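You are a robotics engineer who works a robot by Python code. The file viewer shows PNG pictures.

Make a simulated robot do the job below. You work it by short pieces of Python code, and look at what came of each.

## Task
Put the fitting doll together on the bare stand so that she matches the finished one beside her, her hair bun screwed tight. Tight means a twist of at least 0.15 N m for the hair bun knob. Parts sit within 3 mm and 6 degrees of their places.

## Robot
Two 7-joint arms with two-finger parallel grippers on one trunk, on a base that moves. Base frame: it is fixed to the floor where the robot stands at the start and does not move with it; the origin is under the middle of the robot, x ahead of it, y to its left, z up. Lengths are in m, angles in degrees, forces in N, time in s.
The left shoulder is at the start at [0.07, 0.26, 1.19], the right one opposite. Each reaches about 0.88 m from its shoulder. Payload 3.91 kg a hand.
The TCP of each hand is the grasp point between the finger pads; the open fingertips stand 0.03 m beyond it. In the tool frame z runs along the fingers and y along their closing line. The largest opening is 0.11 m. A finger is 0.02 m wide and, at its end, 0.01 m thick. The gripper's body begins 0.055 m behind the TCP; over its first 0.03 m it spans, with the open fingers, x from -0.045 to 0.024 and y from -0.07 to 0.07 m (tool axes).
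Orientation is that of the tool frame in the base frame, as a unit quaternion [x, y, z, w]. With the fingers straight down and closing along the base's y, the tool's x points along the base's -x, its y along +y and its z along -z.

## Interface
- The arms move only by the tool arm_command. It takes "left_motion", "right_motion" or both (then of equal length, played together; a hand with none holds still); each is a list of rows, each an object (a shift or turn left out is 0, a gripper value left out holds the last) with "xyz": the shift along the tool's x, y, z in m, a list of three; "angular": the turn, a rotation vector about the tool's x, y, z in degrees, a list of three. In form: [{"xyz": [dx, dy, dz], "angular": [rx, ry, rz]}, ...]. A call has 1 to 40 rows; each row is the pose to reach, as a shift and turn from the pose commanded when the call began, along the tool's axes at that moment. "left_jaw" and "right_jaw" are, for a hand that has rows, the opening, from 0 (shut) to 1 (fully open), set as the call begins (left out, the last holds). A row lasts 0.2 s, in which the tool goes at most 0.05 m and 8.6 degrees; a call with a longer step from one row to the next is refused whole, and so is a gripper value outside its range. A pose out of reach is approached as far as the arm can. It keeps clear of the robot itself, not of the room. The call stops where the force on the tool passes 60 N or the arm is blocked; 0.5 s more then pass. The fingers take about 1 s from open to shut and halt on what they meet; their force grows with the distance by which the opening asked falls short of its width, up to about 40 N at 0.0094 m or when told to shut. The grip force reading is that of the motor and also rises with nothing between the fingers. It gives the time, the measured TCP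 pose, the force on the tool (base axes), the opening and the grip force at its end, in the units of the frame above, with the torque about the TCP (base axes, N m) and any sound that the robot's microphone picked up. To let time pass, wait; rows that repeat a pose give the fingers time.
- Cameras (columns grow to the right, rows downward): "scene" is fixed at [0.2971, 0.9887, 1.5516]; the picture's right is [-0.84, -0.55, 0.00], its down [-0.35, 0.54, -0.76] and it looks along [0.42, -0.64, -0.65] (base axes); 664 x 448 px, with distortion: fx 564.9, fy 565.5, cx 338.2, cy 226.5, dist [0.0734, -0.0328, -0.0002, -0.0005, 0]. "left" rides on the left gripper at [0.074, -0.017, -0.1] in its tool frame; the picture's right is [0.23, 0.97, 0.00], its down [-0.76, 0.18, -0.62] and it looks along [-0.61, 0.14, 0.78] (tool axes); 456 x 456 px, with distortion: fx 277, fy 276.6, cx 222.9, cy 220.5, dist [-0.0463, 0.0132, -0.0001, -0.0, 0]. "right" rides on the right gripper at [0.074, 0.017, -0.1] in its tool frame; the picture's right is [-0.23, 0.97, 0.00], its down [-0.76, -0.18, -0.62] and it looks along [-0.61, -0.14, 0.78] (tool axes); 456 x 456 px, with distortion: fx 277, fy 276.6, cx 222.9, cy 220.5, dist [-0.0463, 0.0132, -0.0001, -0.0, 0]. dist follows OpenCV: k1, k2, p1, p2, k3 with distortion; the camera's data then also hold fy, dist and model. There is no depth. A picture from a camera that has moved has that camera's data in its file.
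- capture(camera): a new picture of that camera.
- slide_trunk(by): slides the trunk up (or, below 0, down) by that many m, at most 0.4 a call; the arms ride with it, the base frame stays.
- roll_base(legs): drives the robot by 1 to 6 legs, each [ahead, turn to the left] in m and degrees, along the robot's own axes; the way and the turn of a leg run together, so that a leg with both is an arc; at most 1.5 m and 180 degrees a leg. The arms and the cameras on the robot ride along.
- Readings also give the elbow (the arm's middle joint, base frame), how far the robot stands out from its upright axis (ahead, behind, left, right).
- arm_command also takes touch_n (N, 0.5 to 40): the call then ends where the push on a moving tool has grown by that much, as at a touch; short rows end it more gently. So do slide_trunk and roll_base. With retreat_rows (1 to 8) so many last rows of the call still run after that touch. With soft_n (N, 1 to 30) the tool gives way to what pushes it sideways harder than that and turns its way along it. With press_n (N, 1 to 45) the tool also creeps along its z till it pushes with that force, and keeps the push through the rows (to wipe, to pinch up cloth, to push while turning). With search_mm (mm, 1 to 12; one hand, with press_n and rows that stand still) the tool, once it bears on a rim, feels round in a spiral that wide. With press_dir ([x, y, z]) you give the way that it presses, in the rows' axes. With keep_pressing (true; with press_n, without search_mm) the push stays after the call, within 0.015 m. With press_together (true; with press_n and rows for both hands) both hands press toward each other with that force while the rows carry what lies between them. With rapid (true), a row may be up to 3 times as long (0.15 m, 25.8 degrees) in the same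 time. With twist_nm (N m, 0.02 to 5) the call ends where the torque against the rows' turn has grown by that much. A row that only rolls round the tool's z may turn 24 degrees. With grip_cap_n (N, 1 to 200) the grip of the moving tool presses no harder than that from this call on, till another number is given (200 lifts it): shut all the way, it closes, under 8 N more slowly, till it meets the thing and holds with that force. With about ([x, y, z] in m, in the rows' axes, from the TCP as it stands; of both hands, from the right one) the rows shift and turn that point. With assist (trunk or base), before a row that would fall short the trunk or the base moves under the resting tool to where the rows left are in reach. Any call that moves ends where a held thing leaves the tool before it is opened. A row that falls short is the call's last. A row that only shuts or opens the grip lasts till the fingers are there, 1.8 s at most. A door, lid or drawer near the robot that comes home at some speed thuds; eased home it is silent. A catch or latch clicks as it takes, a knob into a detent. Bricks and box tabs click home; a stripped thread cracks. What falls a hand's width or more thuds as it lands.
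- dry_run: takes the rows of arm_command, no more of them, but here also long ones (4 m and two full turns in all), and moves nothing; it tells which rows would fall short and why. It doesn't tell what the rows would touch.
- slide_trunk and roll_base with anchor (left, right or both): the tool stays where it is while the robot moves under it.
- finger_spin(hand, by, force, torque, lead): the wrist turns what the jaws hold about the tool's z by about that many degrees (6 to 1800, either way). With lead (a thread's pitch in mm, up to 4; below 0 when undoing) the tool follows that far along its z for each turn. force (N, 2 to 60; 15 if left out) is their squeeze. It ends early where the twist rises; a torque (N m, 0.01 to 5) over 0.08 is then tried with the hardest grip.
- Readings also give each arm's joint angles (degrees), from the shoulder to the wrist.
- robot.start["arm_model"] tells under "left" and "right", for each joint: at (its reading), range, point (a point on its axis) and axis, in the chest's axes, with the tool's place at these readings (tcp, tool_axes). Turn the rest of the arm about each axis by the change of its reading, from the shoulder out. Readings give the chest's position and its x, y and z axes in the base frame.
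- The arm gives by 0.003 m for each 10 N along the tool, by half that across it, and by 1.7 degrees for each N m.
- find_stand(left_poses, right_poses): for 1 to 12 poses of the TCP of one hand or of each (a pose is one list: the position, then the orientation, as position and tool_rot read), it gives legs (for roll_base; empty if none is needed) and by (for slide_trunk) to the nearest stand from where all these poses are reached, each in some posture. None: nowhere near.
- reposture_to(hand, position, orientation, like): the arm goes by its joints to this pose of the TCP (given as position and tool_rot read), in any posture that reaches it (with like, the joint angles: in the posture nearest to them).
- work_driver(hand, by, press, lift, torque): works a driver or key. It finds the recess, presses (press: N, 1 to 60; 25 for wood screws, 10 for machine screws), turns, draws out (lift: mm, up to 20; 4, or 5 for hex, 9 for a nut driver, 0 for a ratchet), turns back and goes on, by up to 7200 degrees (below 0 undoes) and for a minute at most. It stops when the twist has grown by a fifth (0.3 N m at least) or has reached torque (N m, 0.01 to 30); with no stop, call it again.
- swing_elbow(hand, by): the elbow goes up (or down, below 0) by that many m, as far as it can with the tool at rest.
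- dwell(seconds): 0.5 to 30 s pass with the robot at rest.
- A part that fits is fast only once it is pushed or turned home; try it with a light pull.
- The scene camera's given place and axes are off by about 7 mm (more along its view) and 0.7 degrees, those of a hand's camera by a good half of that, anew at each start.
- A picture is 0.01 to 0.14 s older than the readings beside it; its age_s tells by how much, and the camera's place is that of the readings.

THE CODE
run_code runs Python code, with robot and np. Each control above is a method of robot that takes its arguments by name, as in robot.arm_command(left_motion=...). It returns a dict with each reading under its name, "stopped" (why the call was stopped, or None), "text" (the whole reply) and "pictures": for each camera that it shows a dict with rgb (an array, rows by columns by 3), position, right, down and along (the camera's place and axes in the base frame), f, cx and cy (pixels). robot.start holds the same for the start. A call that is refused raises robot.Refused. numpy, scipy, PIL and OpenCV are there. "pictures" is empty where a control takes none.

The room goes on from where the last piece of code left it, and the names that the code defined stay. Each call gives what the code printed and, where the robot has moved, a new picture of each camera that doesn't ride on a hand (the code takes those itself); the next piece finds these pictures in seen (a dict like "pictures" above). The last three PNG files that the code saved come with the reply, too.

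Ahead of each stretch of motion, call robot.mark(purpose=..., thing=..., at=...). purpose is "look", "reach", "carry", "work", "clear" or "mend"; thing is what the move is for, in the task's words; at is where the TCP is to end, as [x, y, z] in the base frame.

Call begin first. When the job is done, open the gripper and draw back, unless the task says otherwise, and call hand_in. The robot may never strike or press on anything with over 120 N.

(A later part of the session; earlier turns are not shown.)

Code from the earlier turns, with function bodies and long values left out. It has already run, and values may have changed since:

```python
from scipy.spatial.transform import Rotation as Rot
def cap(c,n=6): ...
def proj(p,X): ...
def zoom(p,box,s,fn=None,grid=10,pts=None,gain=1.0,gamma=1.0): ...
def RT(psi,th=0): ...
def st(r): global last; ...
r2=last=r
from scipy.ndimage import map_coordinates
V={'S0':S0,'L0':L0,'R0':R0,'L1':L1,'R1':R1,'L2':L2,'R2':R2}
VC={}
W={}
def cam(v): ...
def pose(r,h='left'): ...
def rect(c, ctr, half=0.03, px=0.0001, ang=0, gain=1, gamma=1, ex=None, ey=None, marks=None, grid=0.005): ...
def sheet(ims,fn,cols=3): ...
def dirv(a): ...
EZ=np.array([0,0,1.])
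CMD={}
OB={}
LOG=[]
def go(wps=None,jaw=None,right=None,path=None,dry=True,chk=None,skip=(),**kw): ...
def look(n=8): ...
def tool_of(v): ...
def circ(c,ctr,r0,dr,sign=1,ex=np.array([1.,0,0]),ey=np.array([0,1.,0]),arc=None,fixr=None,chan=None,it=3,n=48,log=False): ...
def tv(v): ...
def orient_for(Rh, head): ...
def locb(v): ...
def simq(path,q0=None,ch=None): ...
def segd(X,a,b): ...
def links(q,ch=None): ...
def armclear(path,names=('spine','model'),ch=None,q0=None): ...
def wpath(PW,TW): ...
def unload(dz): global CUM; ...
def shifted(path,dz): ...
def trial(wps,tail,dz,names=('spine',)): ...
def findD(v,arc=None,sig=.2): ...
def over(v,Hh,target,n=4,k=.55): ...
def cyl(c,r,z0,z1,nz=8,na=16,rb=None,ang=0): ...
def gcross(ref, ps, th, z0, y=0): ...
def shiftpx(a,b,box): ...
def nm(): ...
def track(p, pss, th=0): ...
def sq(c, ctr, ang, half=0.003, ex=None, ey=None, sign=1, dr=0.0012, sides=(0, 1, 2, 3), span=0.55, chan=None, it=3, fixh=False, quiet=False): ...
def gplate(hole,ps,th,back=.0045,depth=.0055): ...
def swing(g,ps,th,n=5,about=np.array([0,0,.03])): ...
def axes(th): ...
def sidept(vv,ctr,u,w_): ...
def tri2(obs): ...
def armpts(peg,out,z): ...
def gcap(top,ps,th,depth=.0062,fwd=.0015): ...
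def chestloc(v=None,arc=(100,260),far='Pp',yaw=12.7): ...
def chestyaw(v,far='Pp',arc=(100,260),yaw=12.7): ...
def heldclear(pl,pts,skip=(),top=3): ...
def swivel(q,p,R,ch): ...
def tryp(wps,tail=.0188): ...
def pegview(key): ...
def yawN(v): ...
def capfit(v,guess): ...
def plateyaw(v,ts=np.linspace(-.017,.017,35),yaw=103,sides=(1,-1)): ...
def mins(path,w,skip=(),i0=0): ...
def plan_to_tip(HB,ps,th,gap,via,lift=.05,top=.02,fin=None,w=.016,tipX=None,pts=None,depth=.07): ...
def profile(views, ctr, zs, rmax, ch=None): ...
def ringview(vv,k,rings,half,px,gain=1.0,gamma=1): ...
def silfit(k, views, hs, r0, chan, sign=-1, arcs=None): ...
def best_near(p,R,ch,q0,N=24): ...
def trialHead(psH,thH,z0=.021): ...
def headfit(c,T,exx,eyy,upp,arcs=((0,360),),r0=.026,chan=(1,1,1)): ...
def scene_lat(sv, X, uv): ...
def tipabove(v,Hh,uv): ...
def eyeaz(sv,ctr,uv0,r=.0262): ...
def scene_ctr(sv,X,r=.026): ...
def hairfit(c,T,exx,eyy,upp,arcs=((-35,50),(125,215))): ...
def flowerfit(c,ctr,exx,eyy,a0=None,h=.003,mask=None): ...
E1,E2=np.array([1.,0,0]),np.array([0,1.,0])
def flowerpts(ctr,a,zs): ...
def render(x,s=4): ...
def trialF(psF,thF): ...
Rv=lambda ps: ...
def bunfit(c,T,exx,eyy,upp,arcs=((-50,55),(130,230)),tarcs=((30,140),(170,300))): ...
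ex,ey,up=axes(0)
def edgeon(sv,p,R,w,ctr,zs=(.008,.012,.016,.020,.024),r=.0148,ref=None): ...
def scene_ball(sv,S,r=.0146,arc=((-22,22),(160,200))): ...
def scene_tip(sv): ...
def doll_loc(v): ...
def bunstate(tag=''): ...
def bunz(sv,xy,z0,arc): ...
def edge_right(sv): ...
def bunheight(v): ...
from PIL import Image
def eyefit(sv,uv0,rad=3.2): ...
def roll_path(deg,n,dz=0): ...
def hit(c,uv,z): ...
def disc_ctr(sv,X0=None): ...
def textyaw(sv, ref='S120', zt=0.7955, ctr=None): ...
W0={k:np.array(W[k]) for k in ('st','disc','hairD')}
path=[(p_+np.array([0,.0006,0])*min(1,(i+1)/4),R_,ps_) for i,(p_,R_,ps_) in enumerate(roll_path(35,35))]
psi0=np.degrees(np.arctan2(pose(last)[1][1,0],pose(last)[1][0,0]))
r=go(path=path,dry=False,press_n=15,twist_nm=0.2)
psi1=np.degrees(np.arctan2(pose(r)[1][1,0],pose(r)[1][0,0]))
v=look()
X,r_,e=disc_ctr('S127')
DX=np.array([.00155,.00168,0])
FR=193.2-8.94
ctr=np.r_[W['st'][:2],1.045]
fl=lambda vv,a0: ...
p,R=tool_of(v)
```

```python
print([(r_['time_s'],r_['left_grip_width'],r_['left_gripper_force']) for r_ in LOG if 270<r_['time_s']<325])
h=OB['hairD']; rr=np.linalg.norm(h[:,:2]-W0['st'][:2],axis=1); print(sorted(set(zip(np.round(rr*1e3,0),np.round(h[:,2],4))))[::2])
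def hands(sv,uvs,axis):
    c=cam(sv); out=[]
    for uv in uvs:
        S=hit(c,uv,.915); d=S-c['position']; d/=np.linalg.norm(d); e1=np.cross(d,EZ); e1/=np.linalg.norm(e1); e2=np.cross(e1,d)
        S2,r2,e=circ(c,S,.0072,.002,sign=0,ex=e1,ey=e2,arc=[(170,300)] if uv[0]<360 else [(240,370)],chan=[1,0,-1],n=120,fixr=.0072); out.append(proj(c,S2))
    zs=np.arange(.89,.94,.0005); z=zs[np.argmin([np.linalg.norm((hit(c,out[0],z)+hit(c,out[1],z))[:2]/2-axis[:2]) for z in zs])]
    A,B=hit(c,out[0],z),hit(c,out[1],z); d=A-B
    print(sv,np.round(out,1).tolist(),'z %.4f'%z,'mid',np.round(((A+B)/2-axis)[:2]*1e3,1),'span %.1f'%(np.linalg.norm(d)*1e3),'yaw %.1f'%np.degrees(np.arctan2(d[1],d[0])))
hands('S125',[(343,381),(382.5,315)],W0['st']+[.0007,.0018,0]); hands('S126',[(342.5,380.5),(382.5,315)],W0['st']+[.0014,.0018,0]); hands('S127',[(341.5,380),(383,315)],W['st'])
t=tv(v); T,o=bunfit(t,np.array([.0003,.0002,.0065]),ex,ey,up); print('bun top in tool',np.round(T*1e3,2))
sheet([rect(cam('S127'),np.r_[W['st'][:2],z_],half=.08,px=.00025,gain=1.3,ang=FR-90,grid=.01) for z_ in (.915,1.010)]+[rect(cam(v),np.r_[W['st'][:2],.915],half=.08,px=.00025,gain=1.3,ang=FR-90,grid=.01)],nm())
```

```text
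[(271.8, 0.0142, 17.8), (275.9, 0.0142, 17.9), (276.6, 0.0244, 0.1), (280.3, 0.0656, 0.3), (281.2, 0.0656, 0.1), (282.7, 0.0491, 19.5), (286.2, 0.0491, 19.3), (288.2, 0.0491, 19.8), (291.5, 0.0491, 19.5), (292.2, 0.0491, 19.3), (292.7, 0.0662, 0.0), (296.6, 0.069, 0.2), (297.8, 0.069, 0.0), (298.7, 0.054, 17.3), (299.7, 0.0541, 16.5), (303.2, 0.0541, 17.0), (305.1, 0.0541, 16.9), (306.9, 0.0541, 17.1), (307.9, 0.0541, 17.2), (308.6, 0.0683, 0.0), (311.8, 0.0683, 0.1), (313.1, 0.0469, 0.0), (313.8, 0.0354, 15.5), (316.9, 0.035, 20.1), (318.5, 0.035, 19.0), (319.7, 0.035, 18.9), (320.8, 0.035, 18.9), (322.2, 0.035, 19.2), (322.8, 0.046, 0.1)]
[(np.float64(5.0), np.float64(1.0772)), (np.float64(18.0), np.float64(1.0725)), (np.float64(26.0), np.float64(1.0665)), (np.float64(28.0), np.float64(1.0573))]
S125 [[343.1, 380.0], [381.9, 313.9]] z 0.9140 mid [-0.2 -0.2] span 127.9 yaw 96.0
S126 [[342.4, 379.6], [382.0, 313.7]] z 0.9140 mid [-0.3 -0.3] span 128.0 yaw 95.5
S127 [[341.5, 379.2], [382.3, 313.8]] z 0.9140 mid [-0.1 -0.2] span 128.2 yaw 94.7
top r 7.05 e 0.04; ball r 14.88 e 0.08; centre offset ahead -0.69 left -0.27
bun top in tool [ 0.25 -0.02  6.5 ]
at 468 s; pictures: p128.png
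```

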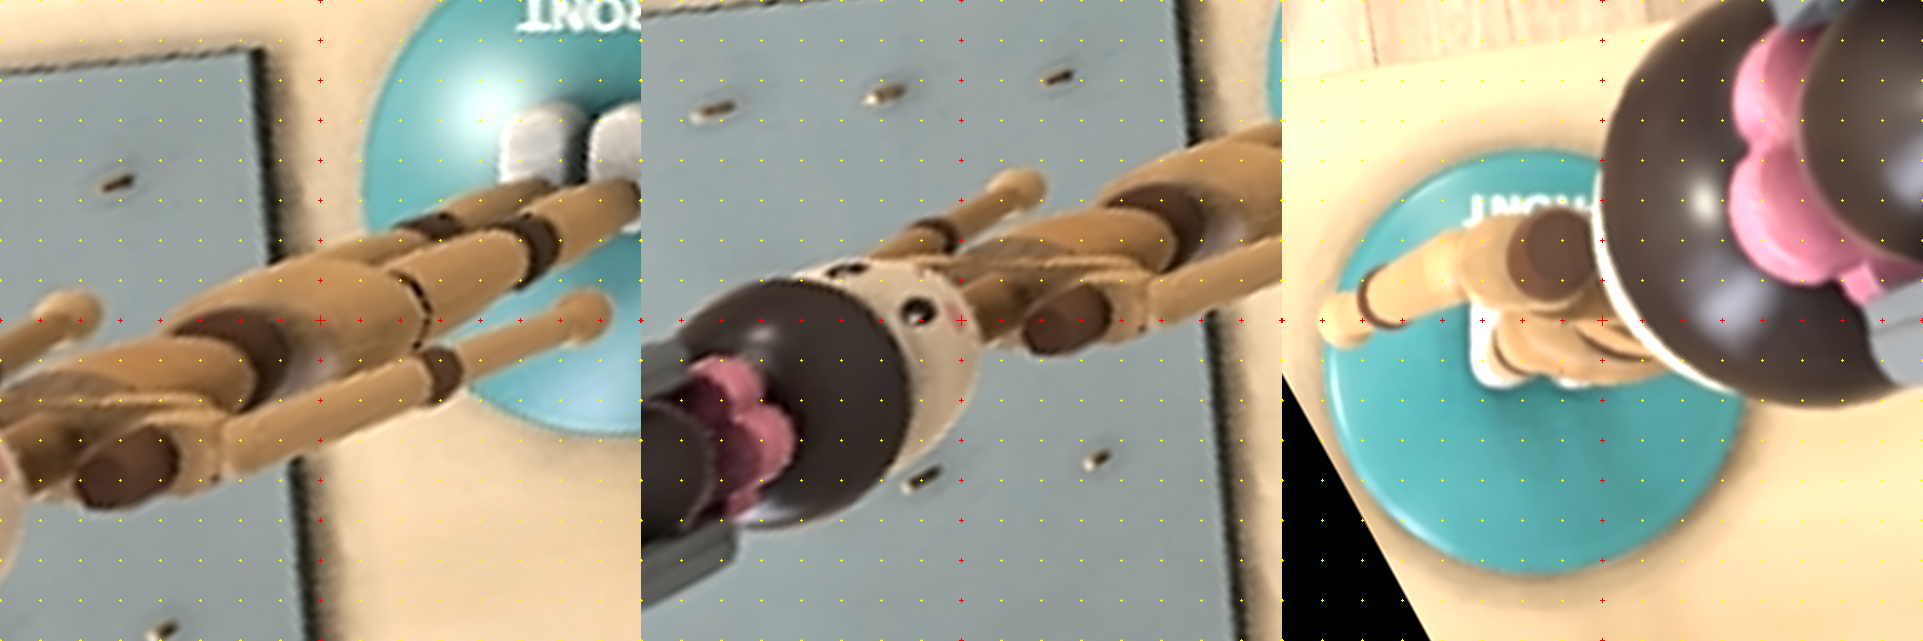

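```python
p,R=tool_of(v); Rm=pose(last)[1]
CMD['left']=dict(p=p,R=Rm,psi=np.degrees(np.arctan2(Rm[1,0],Rm[0,0])))
AX=p+Rm@np.array([0,-.0001,.0197]); print('axis by the bun',np.round(AX,4),'map',np.round(W['st'],4))
ps=19.6-90; tgt=np.r_[AX[:2]+.0009*dirv(19.6)[:2],p[2]-.0075]; Rt=RT(ps,0)
rv=Rot.from_matrix(Rt@Rm.T).as_rotvec()
path=[(p,Rm,CMD['left']['psi'])]+[(p+(tgt-p)*s,Rot.from_rotvec(rv*s).as_matrix()@Rm,ps) for s in (.2,.55,.85,1)]
robot.mark(purpose='mend',thing='flower',at=np.round(tgt,4).tolist())
r=go(path=path,jaw=.048)
v=look(); V['S128']=cap('scene',8)
doll_loc(v); fl(v,20)
p,R=tool_of(v); print(np.round(p,4),np.round(R[:,2],4),np.round(R.T@(np.r_[W['st'][:2],1.081]-p)*1e3,2))
T,o=bunfit(tv(v),np.array([.0,.0009,-.001]),ex,ey,up); print('bun top in tool',np.round(T*1e3,2))
print('label',textyaw('S128'))
sheet([zoom(V[v],(150,80,320,250),5,None,grid=0,gain=1.4),zoom(V['S128'],(325,220,410,305),10,None,grid=0,gain=1.4)],nm())
```

```text
axis by the bun [0.5423 0.5542 1.096 ] map [0.5417 0.5537 1.096 ]
t 470.1 stopped None | L [0.5428, 0.5535, 1.1064] [0.82, -0.572, 0.001, -0.003] F [0.0, 0.3, -0.2] T [0.0, 0.06, -0.02] w 0.0473 gf 0.0 q [97.0, 69.7, -111.5, 92.2, -74.9, 1.6, -137.4] chest [0.0919, 0.0002, 1.4242]
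  >> ["left joints allow a turn about the tool's z of: [30.0, -310.0]"]
   read-cmd mm [-0.4 -1.  -1.8] deg [ 0.21 -0.29  0.6 ] rows 5
disc L127 30 [-0.14  1.22  0.  ] r 74.42 e 0.05
hair rim [ 0.85 -1.82  0.  ] 27.32 0.05
loc L127 [-0.06 -0.06  1.4  -0.1  -0.01  0.  ] {'disc': [0.1, -0.5], 'hairD': [-0.2, 1.1]}
flower [ 0.43 -0.16 19.82  9.81  9.01] mod72 19.8 e 0.04 50
[0.5436 0.5548 1.1071] [ 0.0054  0.0023 -1.    ] [ 0.4   2.31 26.12]
top r 7.00 e 0.05; ball r 14.23 e 0.07; centre offset ahead 0.51 left 0.01
bun top in tool [-0.31  2.09 -1.  ]
label (array([-8.86,  1.56,  1.67]), 0.2)
at 470 s; pictures: scene, p129.png
```

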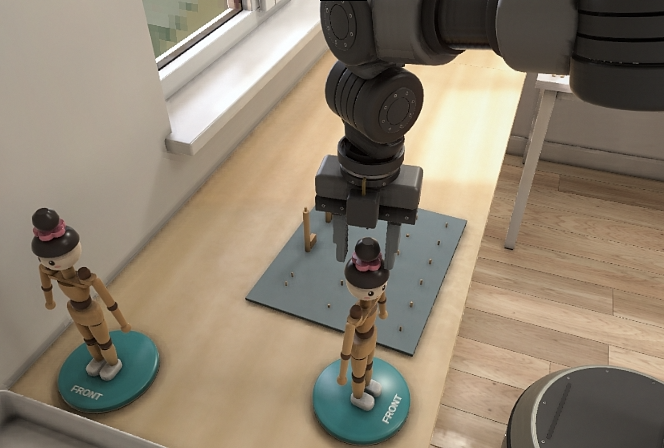

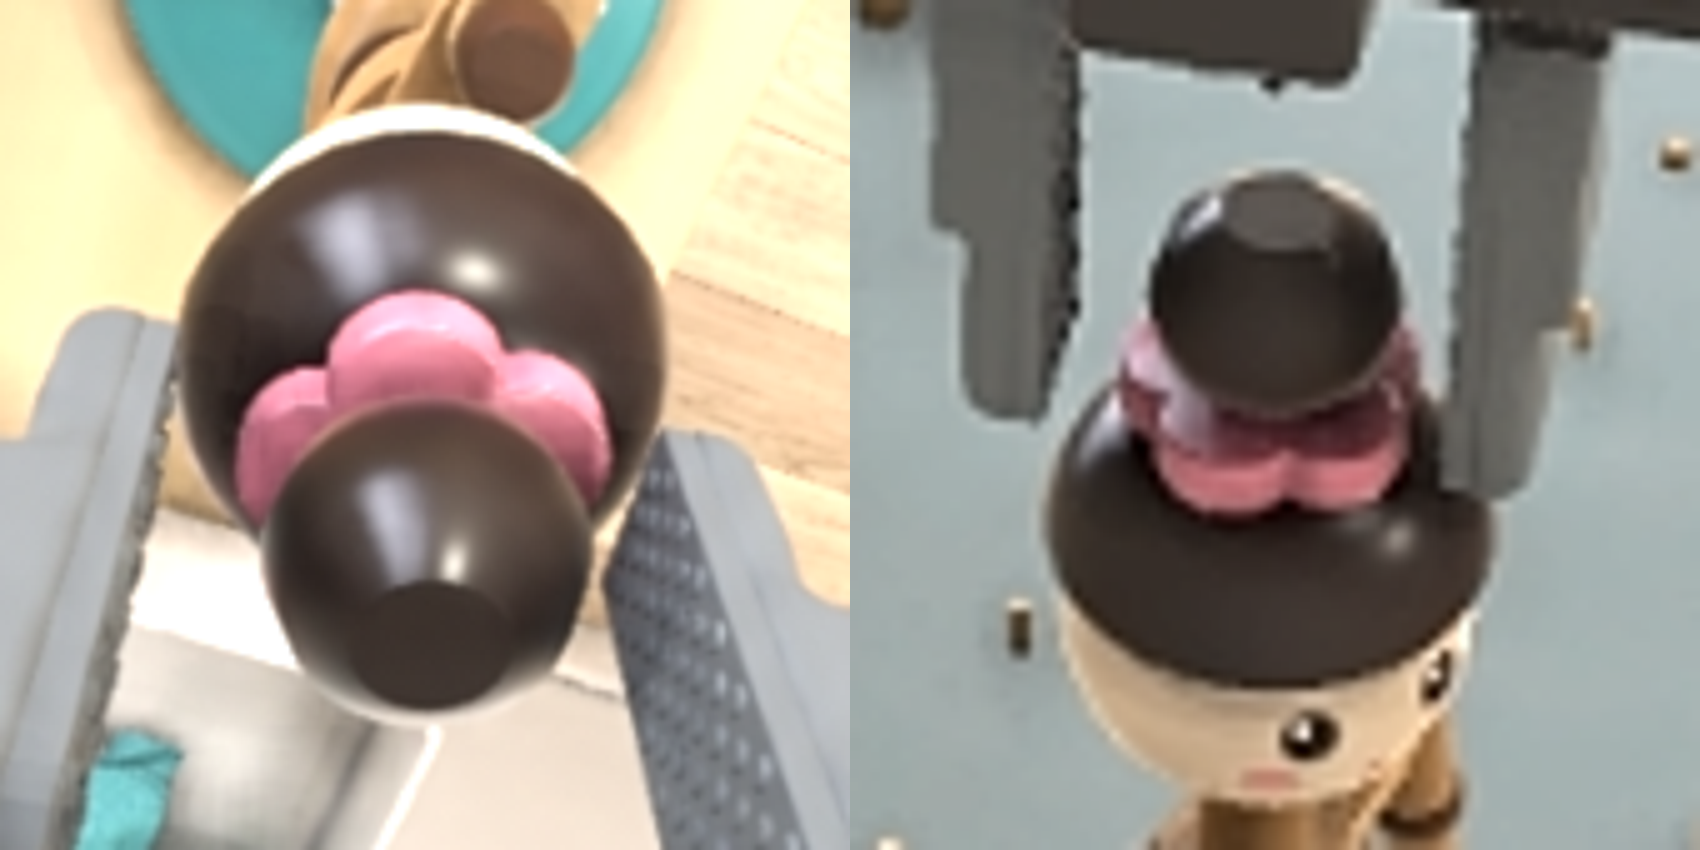

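```python
c_=CMD['left']; p1=c_['p']+c_['R']@np.array([.0002,.0012,0])
robot.mark(purpose='mend',thing='flower and head',at=np.round(p1,4).tolist())
r=go(path=[(p1,c_['R'],c_['psi'])],jaw=0.0,dry=False,grip_cap_n=15)
def axis_turn(deg,n,off):
    c=CMD['left']; A=c['p']+c['R']@np.array(off); out=[]
    for i in range(1,n+1):
        s=i/n; s=.5*s+.5*s*s*(3-2*s); Q=Rot.from_euler('z',deg*s,degrees=True).as_matrix(); out.append((A+Q@(c['p']-A),Q@c['R'],c['psi']+deg*s))
    return out
if np.linalg.norm(r['left_wrist_force'][:2])<3.5 and .033<r['left_grip_width']<.038:
    psi0=np.degrees(np.arctan2(pose(r)[1][1,0],pose(r)[1][0,0]))
    r=go(path=axis_turn(38,14,[0,.00095,0]),twist_nm=0.13)
    psi1=np.degrees(np.arctan2(pose(r)[1][1,0],pose(r)[1][0,0])); print('turned',psi1-psi0,psi1)
v=look(); V['S129']=cap('scene',8)
print('label',textyaw('S129'))
sheet([zoom(V[v],(150,80,320,250),5,None,grid=0,gain=1.4),zoom(V['S129'],(325,220,410,305),10,None,grid=10,gain=1.4)],nm())
```

```text
t 471.2 stopped None | L [0.5407, 0.5533, 1.1046] [0.82, -0.572, 0.001, -0.002] F [-0.6, -1.0, -0.1] T [0.01, -0.01, -0.04] w 0.0358 gf 11.1 q [96.8, 69.7, -111.5, 92.5, -74.8, 1.5, -137.2] chest [0.0915, -0.0, 1.4242]
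  >> ["left joints allow a turn about the tool's z of: [30.0, -310.0]"]
   read-cmd mm [-1.4 -0.6 -3.6] deg [ 0.12 -0.23  0.6 ] rows 1
t 474.4 stopped stopped in row 10 (left hand): the torque grew by the amount asked; the commanded pose is now the measured one | L [0.5433, 0.5536, 1.1054] [0.92, -0.391, 0.002, -0.001] F [0.5, -0.6, 0.8] T [-0.03, 0.03, 0.09] w 0.0338 gf 11.7 q [94.7, 69.9, -108.3, 91.8, -75.9, 1.1, -114.3] chest [0.0918, -0.0001, 1.4242]
  >> ["left joints allow a turn about the tool's z of: [60.0, -280.0]", 'stopped in row 10 (left hand): the torque grew by the amount asked; the commanded pose is now the measured one']
   read-cmd mm [0. 0. 0.] deg [0. 0. 0.] rows 14
turned 23.7448978985566 -46.05126702912919
label (array([-4.66,  3.41,  1.93]), 0.12)
at 474 s; pictures: scene, p130.png
```

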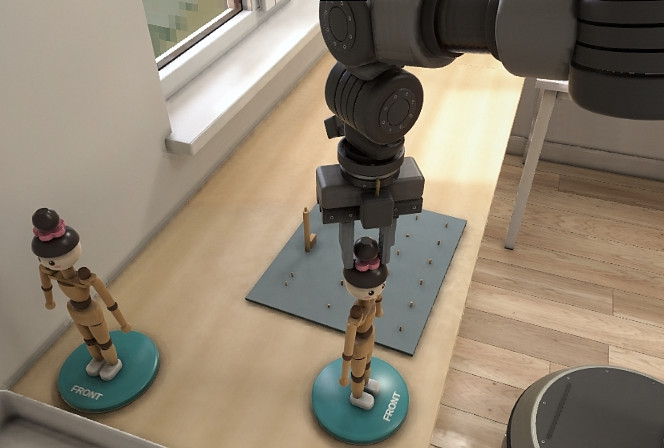

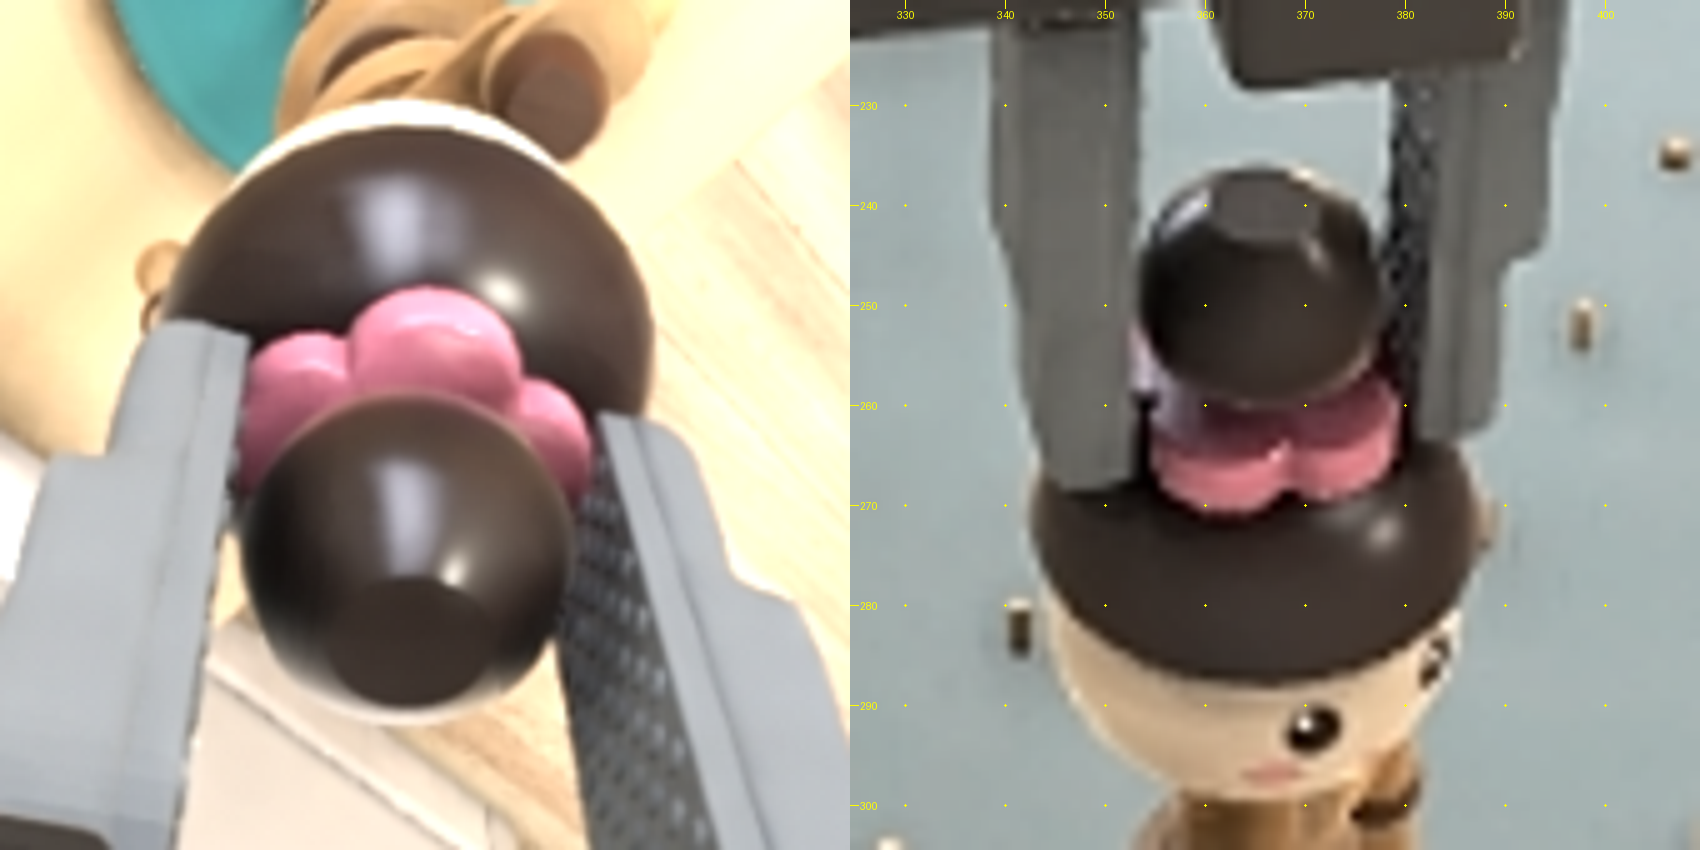

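```python
def setstand(sv):
    global ctr,FR
    x,e=textyaw(sv); X,r_,e2=disc_ctr(sv,W0['disc']+np.r_[x[1:]*1e-3,0]); d=.5*(x[1:]*1e-3+(X-W0['disc'])[:2]-[.00022,.00007])
    for k in W0: W[k]=W0[k]+np.r_[d,0]
    ctr=np.r_[W['st'][:2],1.045]; FR=193.2+x[0]; return x[0],np.round(d*1e3,2)
def flrel(vv,a0):
    # flower yaw from the hand picture, about the bun's axis
    import io,contextlib
    with contextlib.redirect_stdout(io.StringIO()):
        VC.pop(vv,None); ps_=CMD['left']['psi']; CMD['left']['psi']=V[vv]['cmd']['psi']; doll_loc(vv); x=fl(vv,a0); CMD['left']['psi']=ps_
    return x
for sv,vv,u,a0 in (('S123','L122',(384,288),68),('S124','L123',(382,289),58),('S125','L124',(375.5,292.5),38),('S126','L125',(371.5,293),25),('S127','L126',(370,293),20),('S129',v,(370.8,292.5),24)):
    a,d=setstand(sv); e=eyefit(sv,u); x=flrel(vv,a0)
    print(sv,'stand %.1f'%a,d,'hand %.1f'%(V[vv]['cmd']['psi']-a),'head %.1f'%(e[1]+21.6-FR),'flower %.1f'%(x[2]-67.2-a),np.round(x,1))
hands('S129',[(343,380),(382,313)],W['st']); print('chest target',FR-90)
T,o=bunfit(tv(v),np.array([.0,.0,-.002]),ex,ey,up); print('bun top in tool',np.round(T*1e3,2))
p,R=tool_of(v); print(np.round(p,4),np.round(R[:,2],4),np.round(R.T@(np.r_[W['st'][:2],1.081]-p)*1e3,2))
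```

```text
S123 stand -0.0 [0.05 0.04] hand 24.4 head 1.0 flower 0.5 [-0.3  0.2 67.7  9.7  9.3]
S124 stand -0.1 [0.06 0.07] hand -20.0 head -5.2 flower -8.6 [ 0.   0.4 58.6  9.9  9.1]
S125 stand -8.4 [0.65 1.91] hand -35.6 head -15.0 flower -20.8 [ 0.2  0.2 38.   9.8  9.1]
S126 stand -8.8 [1.32 1.82] hand -53.2 head -24.8 flower -34.9 [ 0.5 -0.1 23.5  9.8  9. ]
S127 stand -8.9 [1.53 1.67] hand -60.7 head -29.6 flower -38.7 [ 0.4  0.2 19.6 10.   9.1]
S129 stand -4.7 [3.41 1.96] hand -40.1 head -27.0 flower -36.8 [ 0.4  0.4 25.8  9.6  9.2]
S129 [[343.9, 380.4], [379.0, 311.7]] z 0.9145 mid [-0.9 -0.7] span 130.0 yaw 99.0
chest target 98.53999999999999
top r 7.08 e 0.05; ball r 14.20 e 0.06; centre offset ahead 0.38 left 0.02
bun top in tool [ 0.44  0.02 -2.  ]
[0.543  0.5552 1.1061] [ 0.0043 -0.0026 -1.    ] [ 1.19  0.42 25.1 ]
at 474 s; pictures: none, as the robot has not moved
```

```python
robot.mark(purpose='mend',thing='flower and head',at=np.round(pose(last)[0],4).tolist())
CMD['left']['psi']=np.degrees(np.arctan2(CMD['left']['R'][1,0],CMD['left']['R'][0,0]))
c_=CMD['left']; psi0=c_['psi']
path=[(c_['p'],c_['R'],c_['psi'])]*4+axis_turn(30,20,[.0006,0,0])
r=go(path=path,jaw=0.0,grip_cap_n=30,press_n=15,twist_nm=0.4)
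psi1=np.degrees(np.arctan2(pose(r)[1][1,0],pose(r)[1][0,0])); print('turned',psi1-psi0,psi1); CMD['left']['psi']=psi1
v=look(); V['S130']=cap('scene',8)
print(setstand('S130'))
sheet([zoom(V[v],(150,80,320,250),5,None,grid=0,gain=1.4),zoom(V['S130'],(325,220,410,305),10,None,grid=10,gain=1.4)],nm())
```

```text
t 482.4 stopped None | L [0.5432, 0.552, 1.1032] [0.989, -0.145, 0.004, -0.005] F [1.7, 5.5, 16.1] T [0.13, 0.04, -0.23] w 0.0336 gf 28.0 q [91.8, 70.1, -104.6, 91.7, -76.7, -0.3, -85.1] chest [0.0906, -0.0016, 1.4259]
  >> ["left joints allow a turn about the tool's z of: [90.0, -260.0]"]
   read-cmd mm [0. 0. 0.] deg [0. 0. 0.] rows 24
turned 29.367484240687 -16.683782788442194
(np.float64(-4.48), array([3.22, 1.71]))
at 482 s; pictures: scene, p131.png
```

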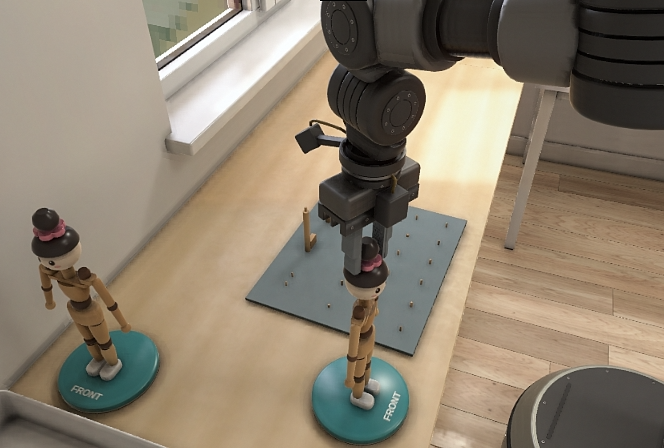

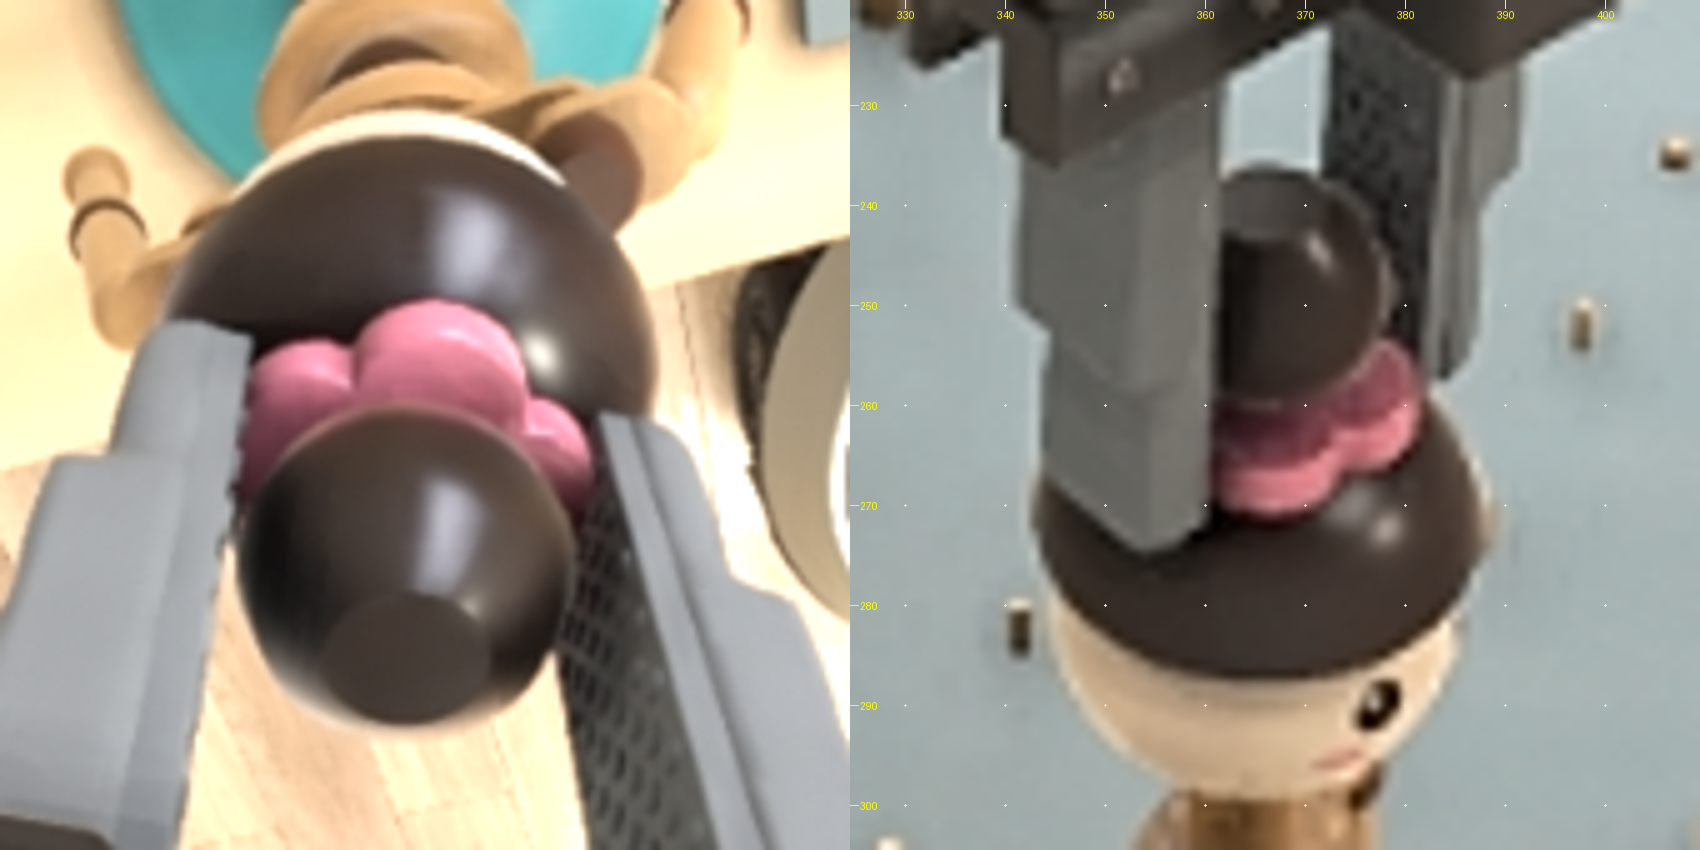

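```python
def report(sv,vv,u,a0,hs=None):
    a,d=setstand(sv); e=eyefit(sv,u); x=flrel(vv,a0)
    print(sv,'stand %.1f'%a,d,'hand %.1f'%(V[vv]['cmd']['psi']-a),'head %.1f'%(e[1]+21.6-FR),e,'flower %.1f'%(x[2]-67.2-a),np.round(x,1),'head ctr',scene_ctr(sv,ctr)[1:])
report('S130',v,(377.5,290),50)
def hands_hc(vv):
    c=cam(vv); out=[]
    for sg in (1,-1):
        S=np.r_[W['st'][:2],.914]+.064*dirv(FR-90)*sg; out.append(proj(c,S))
    return out
hp=hands_hc(v); print(hp)
sheet([rect(cam(v),np.r_[W['st'][:2],.914],half=.08,px=.0002,gain=1.2,ang=FR-90,grid=.01),rect(cam('S130'),np.r_[W['st'][:2],.914],half=.08,px=.0002,gain=1.2,ang=FR-90,grid=.01)],nm())
sheet([zoom(V[s_],(305,225,420,447),5,None,grid=0,gain=1.3) for s_ in('S123','S129','S130')],nm())
T,o=bunfit(tv(v),np.array([.0,.0,-.003]),ex,ey,up); print('bun top in tool',np.round(T*1e3,2))
```

```text
S130 stand -4.5 [3.22 1.71] hand -12.2 head -7.9 (array([377.57, 290.16]), np.float64(159.2), np.float64(0.8)) flower -10.1 [ 0.3  0.4 52.6  9.6  9.2] head ctr (np.float64(0.79), np.float64(-0.32), np.float64(0.1))
[array([166.4377, 107.8529]), array([293.9973,  78.2803])]
top r 7.18 e 0.03; ball r 14.38 e 0.09; centre offset ahead 0.42 left -0.01
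bun top in tool [-0.67  0.03 -3.  ]
at 482 s; pictures: p132.png, p133.png
```

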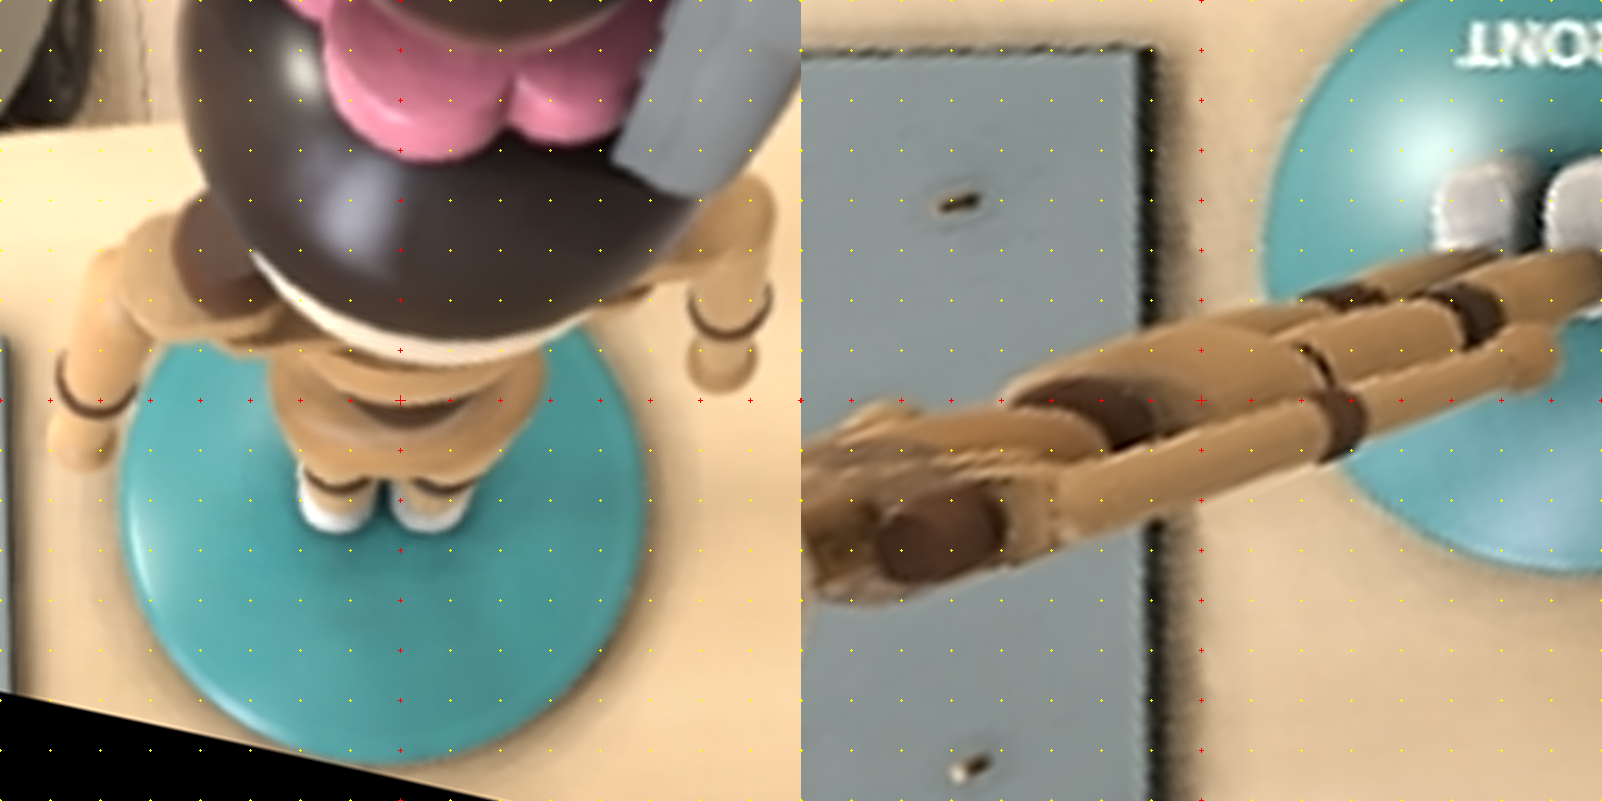

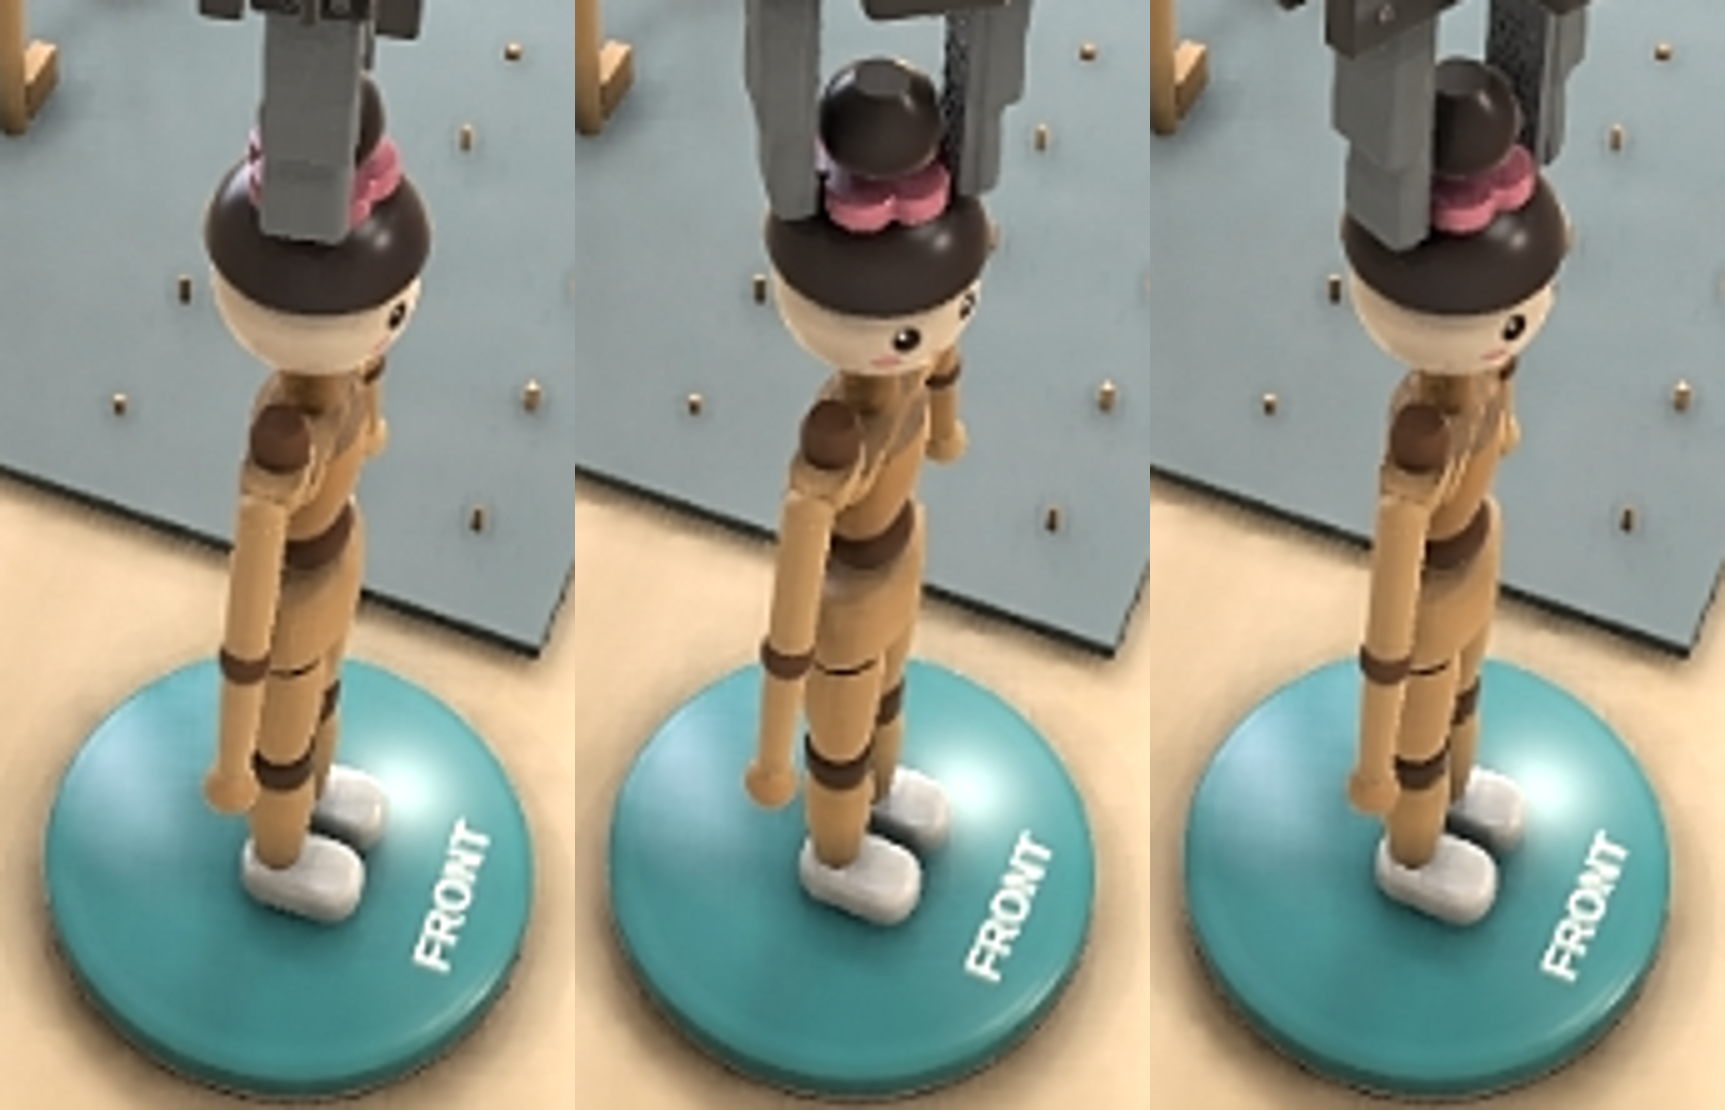

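```python
c_=CMD['left']
robot.mark(purpose='mend',thing='hair bun',at=np.round(c_['p']+[0,0,.011],4).tolist())
d=np.array([.00025,.0008,.0045])
r=go(path=[(c_['p']+d*s,c_['R'],c_['psi']) for s in (.6,1)],dry=False)
v=look(); T,o=bunfit(tv(v),np.array([-.0003,.0,-.003]),ex,ey,up); print('bun top in tool',np.round(T*1e3,2))
setstand('S130'); flrel(v,52); p,R=tool_of(v); print(np.round(p,4),np.round(R[:,2],4),np.round(R.T@(np.r_[W['st'][:2],1.1094]-p)*1e3,2))
```

```text
t 483.6 stopped None | L [0.543, 0.5521, 1.1044] [0.99, -0.142, 0.005, -0.001] F [0.9, -0.4, 10.4] T [-0.03, -0.08, -0.05] w 0.0336 gf 28.2 q [92.8, 70.1, -106.3, 91.6, -75.9, 0.4, -84.9] chest [0.0916, -0.0015, 1.4268]
  >> ["left joints allow a turn about the tool's z of: [90.0, -260.0]"]
   read-cmd mm [-0.4 -0.7 -3.3] deg [-0.47 -0.05  0.35] rows 2
top r 7.18 e 0.03; ball r 14.41 e 0.07; centre offset ahead 0.40 left 0.05
bun top in tool [-0.81  0.19 -3.  ]
[0.5427 0.5542 1.1046] [ 0.0106  0.0003 -0.9999] [ 0.85  0.26 -4.8 ]
at 484 s; pictures: scene
```

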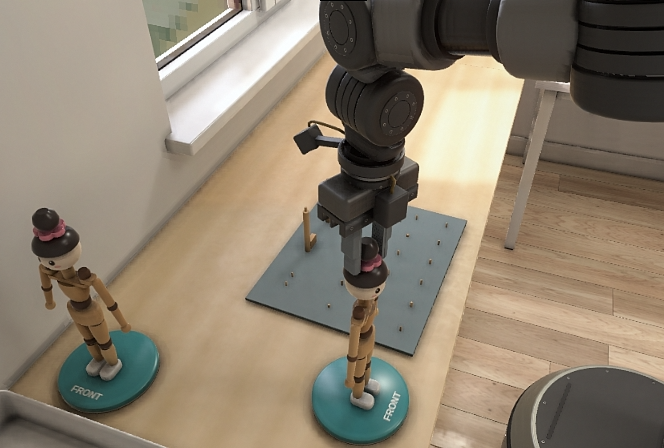

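```python
c_=CMD['left']
r=go(path=[(c_['p']+np.array([0,0,.0055])*s,c_['R'],c_['psi']) for s in (.6,1)],dry=False)
v=look(); T,o=bunfit(tv(v),np.array([-.0003,.0,-.003]),ex,ey,up); print('bun top in tool',np.round(T*1e3,2))
flrel(v,52); p,R=tool_of(v); print(np.round(p,4),np.round(R[:,2],4),np.round(R.T@(np.r_[W['st'][:2],1.1094]-p)*1e3,2))
```

```text
t 485.1 stopped None | L [0.5421, 0.5526, 1.1048] [0.99, -0.141, 0.001, -0.001] F [-0.1, -0.9, -2.5] T [0.01, 0.01, -0.04] w 0.0336 gf 28.1 q [94.4, 70.0, -108.8, 92.5, -75.2, 0.6, -83.8] chest [0.0932, 0.0018, 1.4291]
  >> ["left joints allow a turn about the tool's z of: [90.0, -250.0]"]
   read-cmd mm [-1.3 -0.2 -8.4] deg [-0.41  0.4   0.47] rows 2
top r 7.14 e 0.03; ball r 14.42 e 0.09; centre offset ahead 0.46 left 0.02
bun top in tool [-0.95  0.23 -3.  ]
[0.5431 0.5542 1.1053] [ 0.0034  0.0008 -1.    ] [ 0.45  0.42 -4.08]
at 485 s; pictures: scene
```

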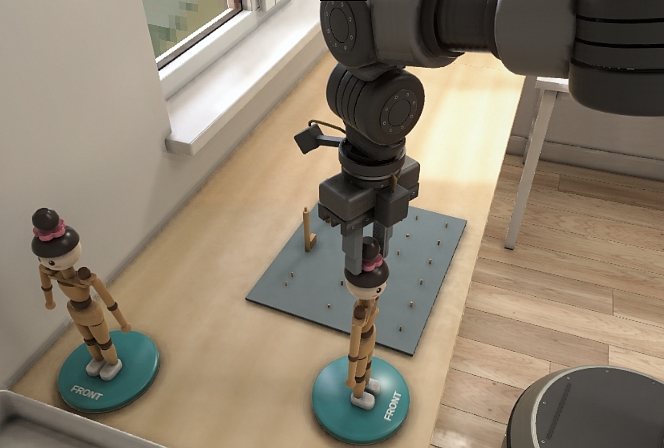

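```python
p,R=tool_of(v); Rm=pose(last)[1]; ps=np.degrees(np.arctan2(Rm[1,0],Rm[0,0]))
CMD['left']=dict(p=p+[0,0,.001],R=Rm,psi=ps); c_=CMD['left']
tgt=p+Rm@np.array([.0001,.0003,0])+[0,0,.012]
robot.mark(purpose='mend',thing='hair bun',at=np.round(tgt,4).tolist())
r=go(path=[(c_['p'],Rm,ps)]+[(c_['p']+(tgt-c_['p'])*s,Rm,ps) for s in (.3,.75,1)],jaw=.042)
v=look(); T,o=bunfit(tv(v),np.array([.0,.0,.008]),ex,ey,up); print('bun top in tool',np.round(T*1e3,2))
V['S131']=cap('scene',8); report('S131',v,(377.5,290),52); p,R=tool_of(v); print(np.round(p,4),np.round(R[:,2],4),np.round(R.T@(np.r_[W['st'][:2],1.1094]-p)*1e3,2))
def chest_hc(vv):
    c=cam(vv); out=[]
    for sg in (1,-1):
        best=None
        for a in np.arange(-6,22,3.):
            S=np.r_[W['st'][:2],.914]+.064*dirv(FR-90+a)*sg; d=S-c['position']; d/=np.linalg.norm(d); e1=np.cross(d,EZ); e1/=np.linalg.norm(e1); e2=np.cross(e1,d)
            an=np.radians(np.arange(-10,191,8)); D=np.cos(an)[:,None]*e1+np.sin(an)[:,None]*e2
            def sm(r_): uv=proj(c,S+r_*D); return np.stack([map_coordinates(c['f32'][...,k],[uv[:,1],uv[:,0]],order=1,mode='nearest') for k in range(3)],1)
            out.append((sg,a,np.linalg.norm(sm(.0058)-sm(.0086),axis=1).mean()))
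    return out
rect(cam(v),np.r_[W['st'][:2],.914],half=.08,px=.00016,gain=1.2,ang=FR-90,grid=.01).save(nm())
```

```text
t 487.3 stopped None | L [0.5418, 0.554, 1.1187] [0.99, -0.141, 0.001, -0.001] F [-0.1, 0.3, -1.9] T [0.02, 0.0, 0.03] w 0.0412 gf 0.0 q [97.3, 69.9, -110.8, 92.5, -75.8, 1.7, -83.8] chest [0.0931, 0.0, 1.4323]
  >> ["left joints allow a turn about the tool's z of: [90.0, -250.0]"]
   read-cmd mm [-1.3  0.1  1.4] deg [0. 0. 0.] rows 4
top r 6.95 e 0.05; ball r 14.60 e 0.07; centre offset ahead -0.50 left -0.28
bun top in tool [2.16 0.21 8.  ]
S131 stand -4.1 [2.92 1.43] hand -12.1 head -8.5 (array([377.84, 290.2 ]), np.float64(159.0), np.float64(0.7)) flower -9.5 [ 0.2  0.3 53.6  9.7  9.1] head ctr (np.float64(0.64), np.float64(-0.53), np.float64(0.07))
[0.5421 0.5546 1.1191] [ 0.0036  0.0012 -1.    ] [1.29 0.9  9.66]
at 487 s; pictures: scene, p134.png
```

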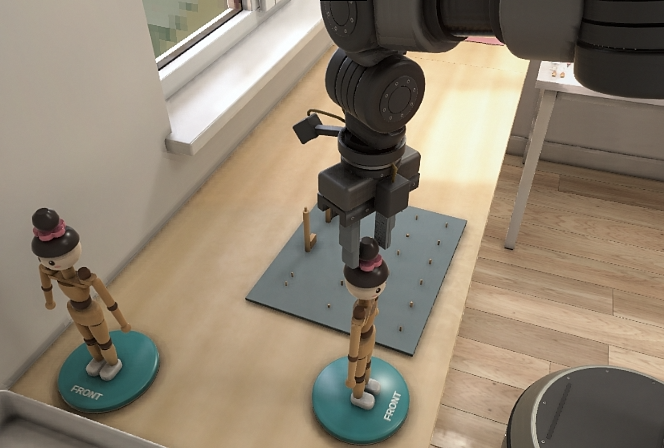

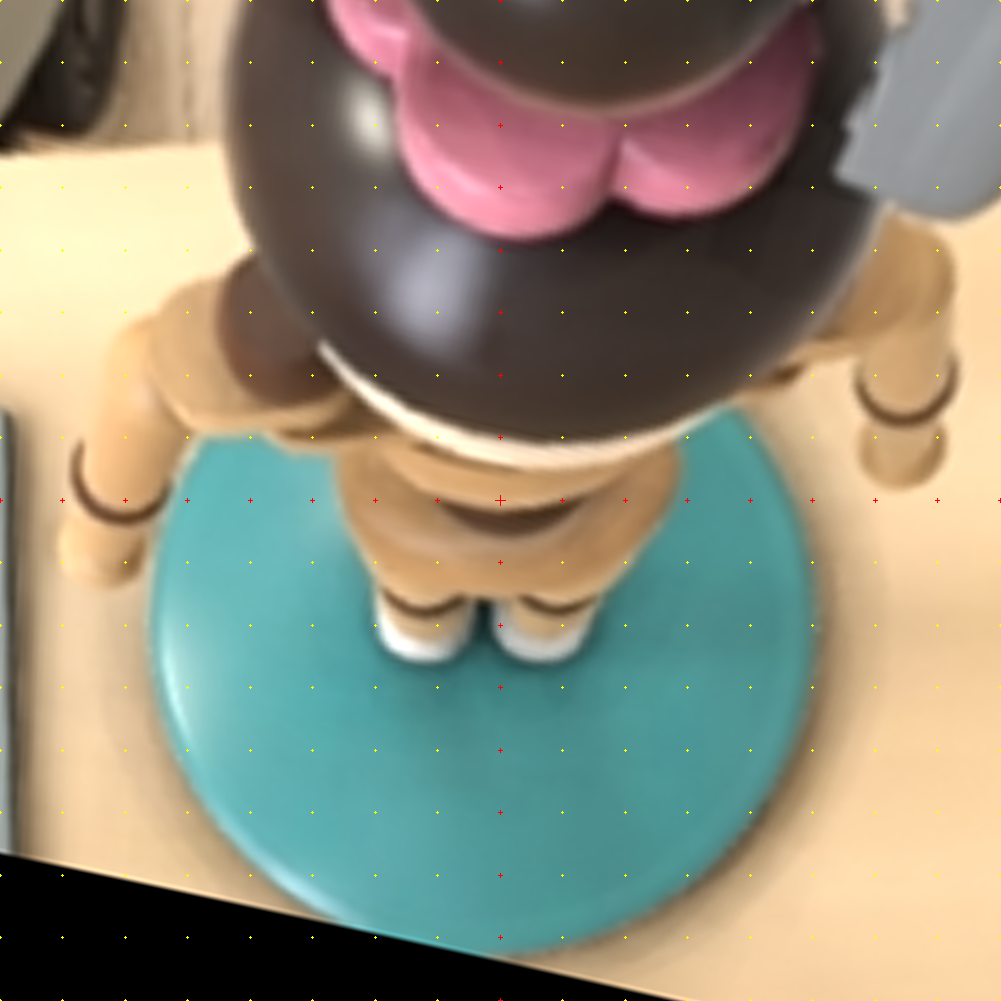

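```python
p,R=tool_of(v); c_=CMD['left']; c_['p']=p
p1=p+c_['R']@np.array([.0010,.0004,0])
robot.mark(purpose='mend',thing='hair bun',at=np.round(p1,4).tolist())
r=go(path=[(p1,c_['R'],c_['psi'])],jaw=0.0,dry=False,grip_cap_n=38)
psi0=c_['psi']
r=go(path=axis_turn(75,22,[0,0,0]),press_n=14,twist_nm=0.45)
psi1=np.degrees(np.arctan2(pose(r)[1][1,0],pose(r)[1][0,0])); print('turned',psi1-psi0,psi1); CMD['left']['psi']=psi1
v=look(); V['S132']=cap('scene',8)
print(setstand('S132'))
sheet([zoom(V[v],(130,20,320,250),4,None,grid=0,gain=1.4),zoom(V['S132'],(325,220,410,335),8,None,grid=10,gain=1.4)],nm())
```

```text
t 488.5 stopped None | L [0.5427, 0.552, 1.1181] [0.99, -0.141, 0.001, 0.001] F [-0.8, 0.1, 0.4] T [0.03, 0.0, 0.02] w 0.0293 gf 40.5 q [97.2, 69.7, -110.8, 92.3, -75.8, 1.9, -83.8] chest [0.093, -0.0001, 1.4323]
  >> ["left joints allow a turn about the tool's z of: [90.0, -250.0]"]
   read-cmd mm [-0.2 -2.  -1. ] deg [-0.23  0.03 -0.  ] rows 1
t 493.3 stopped None | L [0.5426, 0.5517, 1.1179] [0.872, 0.49, 0.004, -0.003] F [-1.2, 1.4, 12.9] T [0.05, -0.04, -0.04] w 0.0293 gf 39.7 q [91.0, 70.1, -101.9, 91.5, -79.1, -0.4, -9.9] chest [0.091, -0.0005, 1.4311]
  >> ["left joints allow a turn about the tool's z of: [160.0, -180.0]"]
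   read-cmd mm [0. 0. 0.] deg [0. 0. 0.] rows 22
turned 74.87690641418105 58.66520921315684
(np.float64(-4.09), array([2.95, 1.34]))
at 493 s; pictures: scene, p135.png
```

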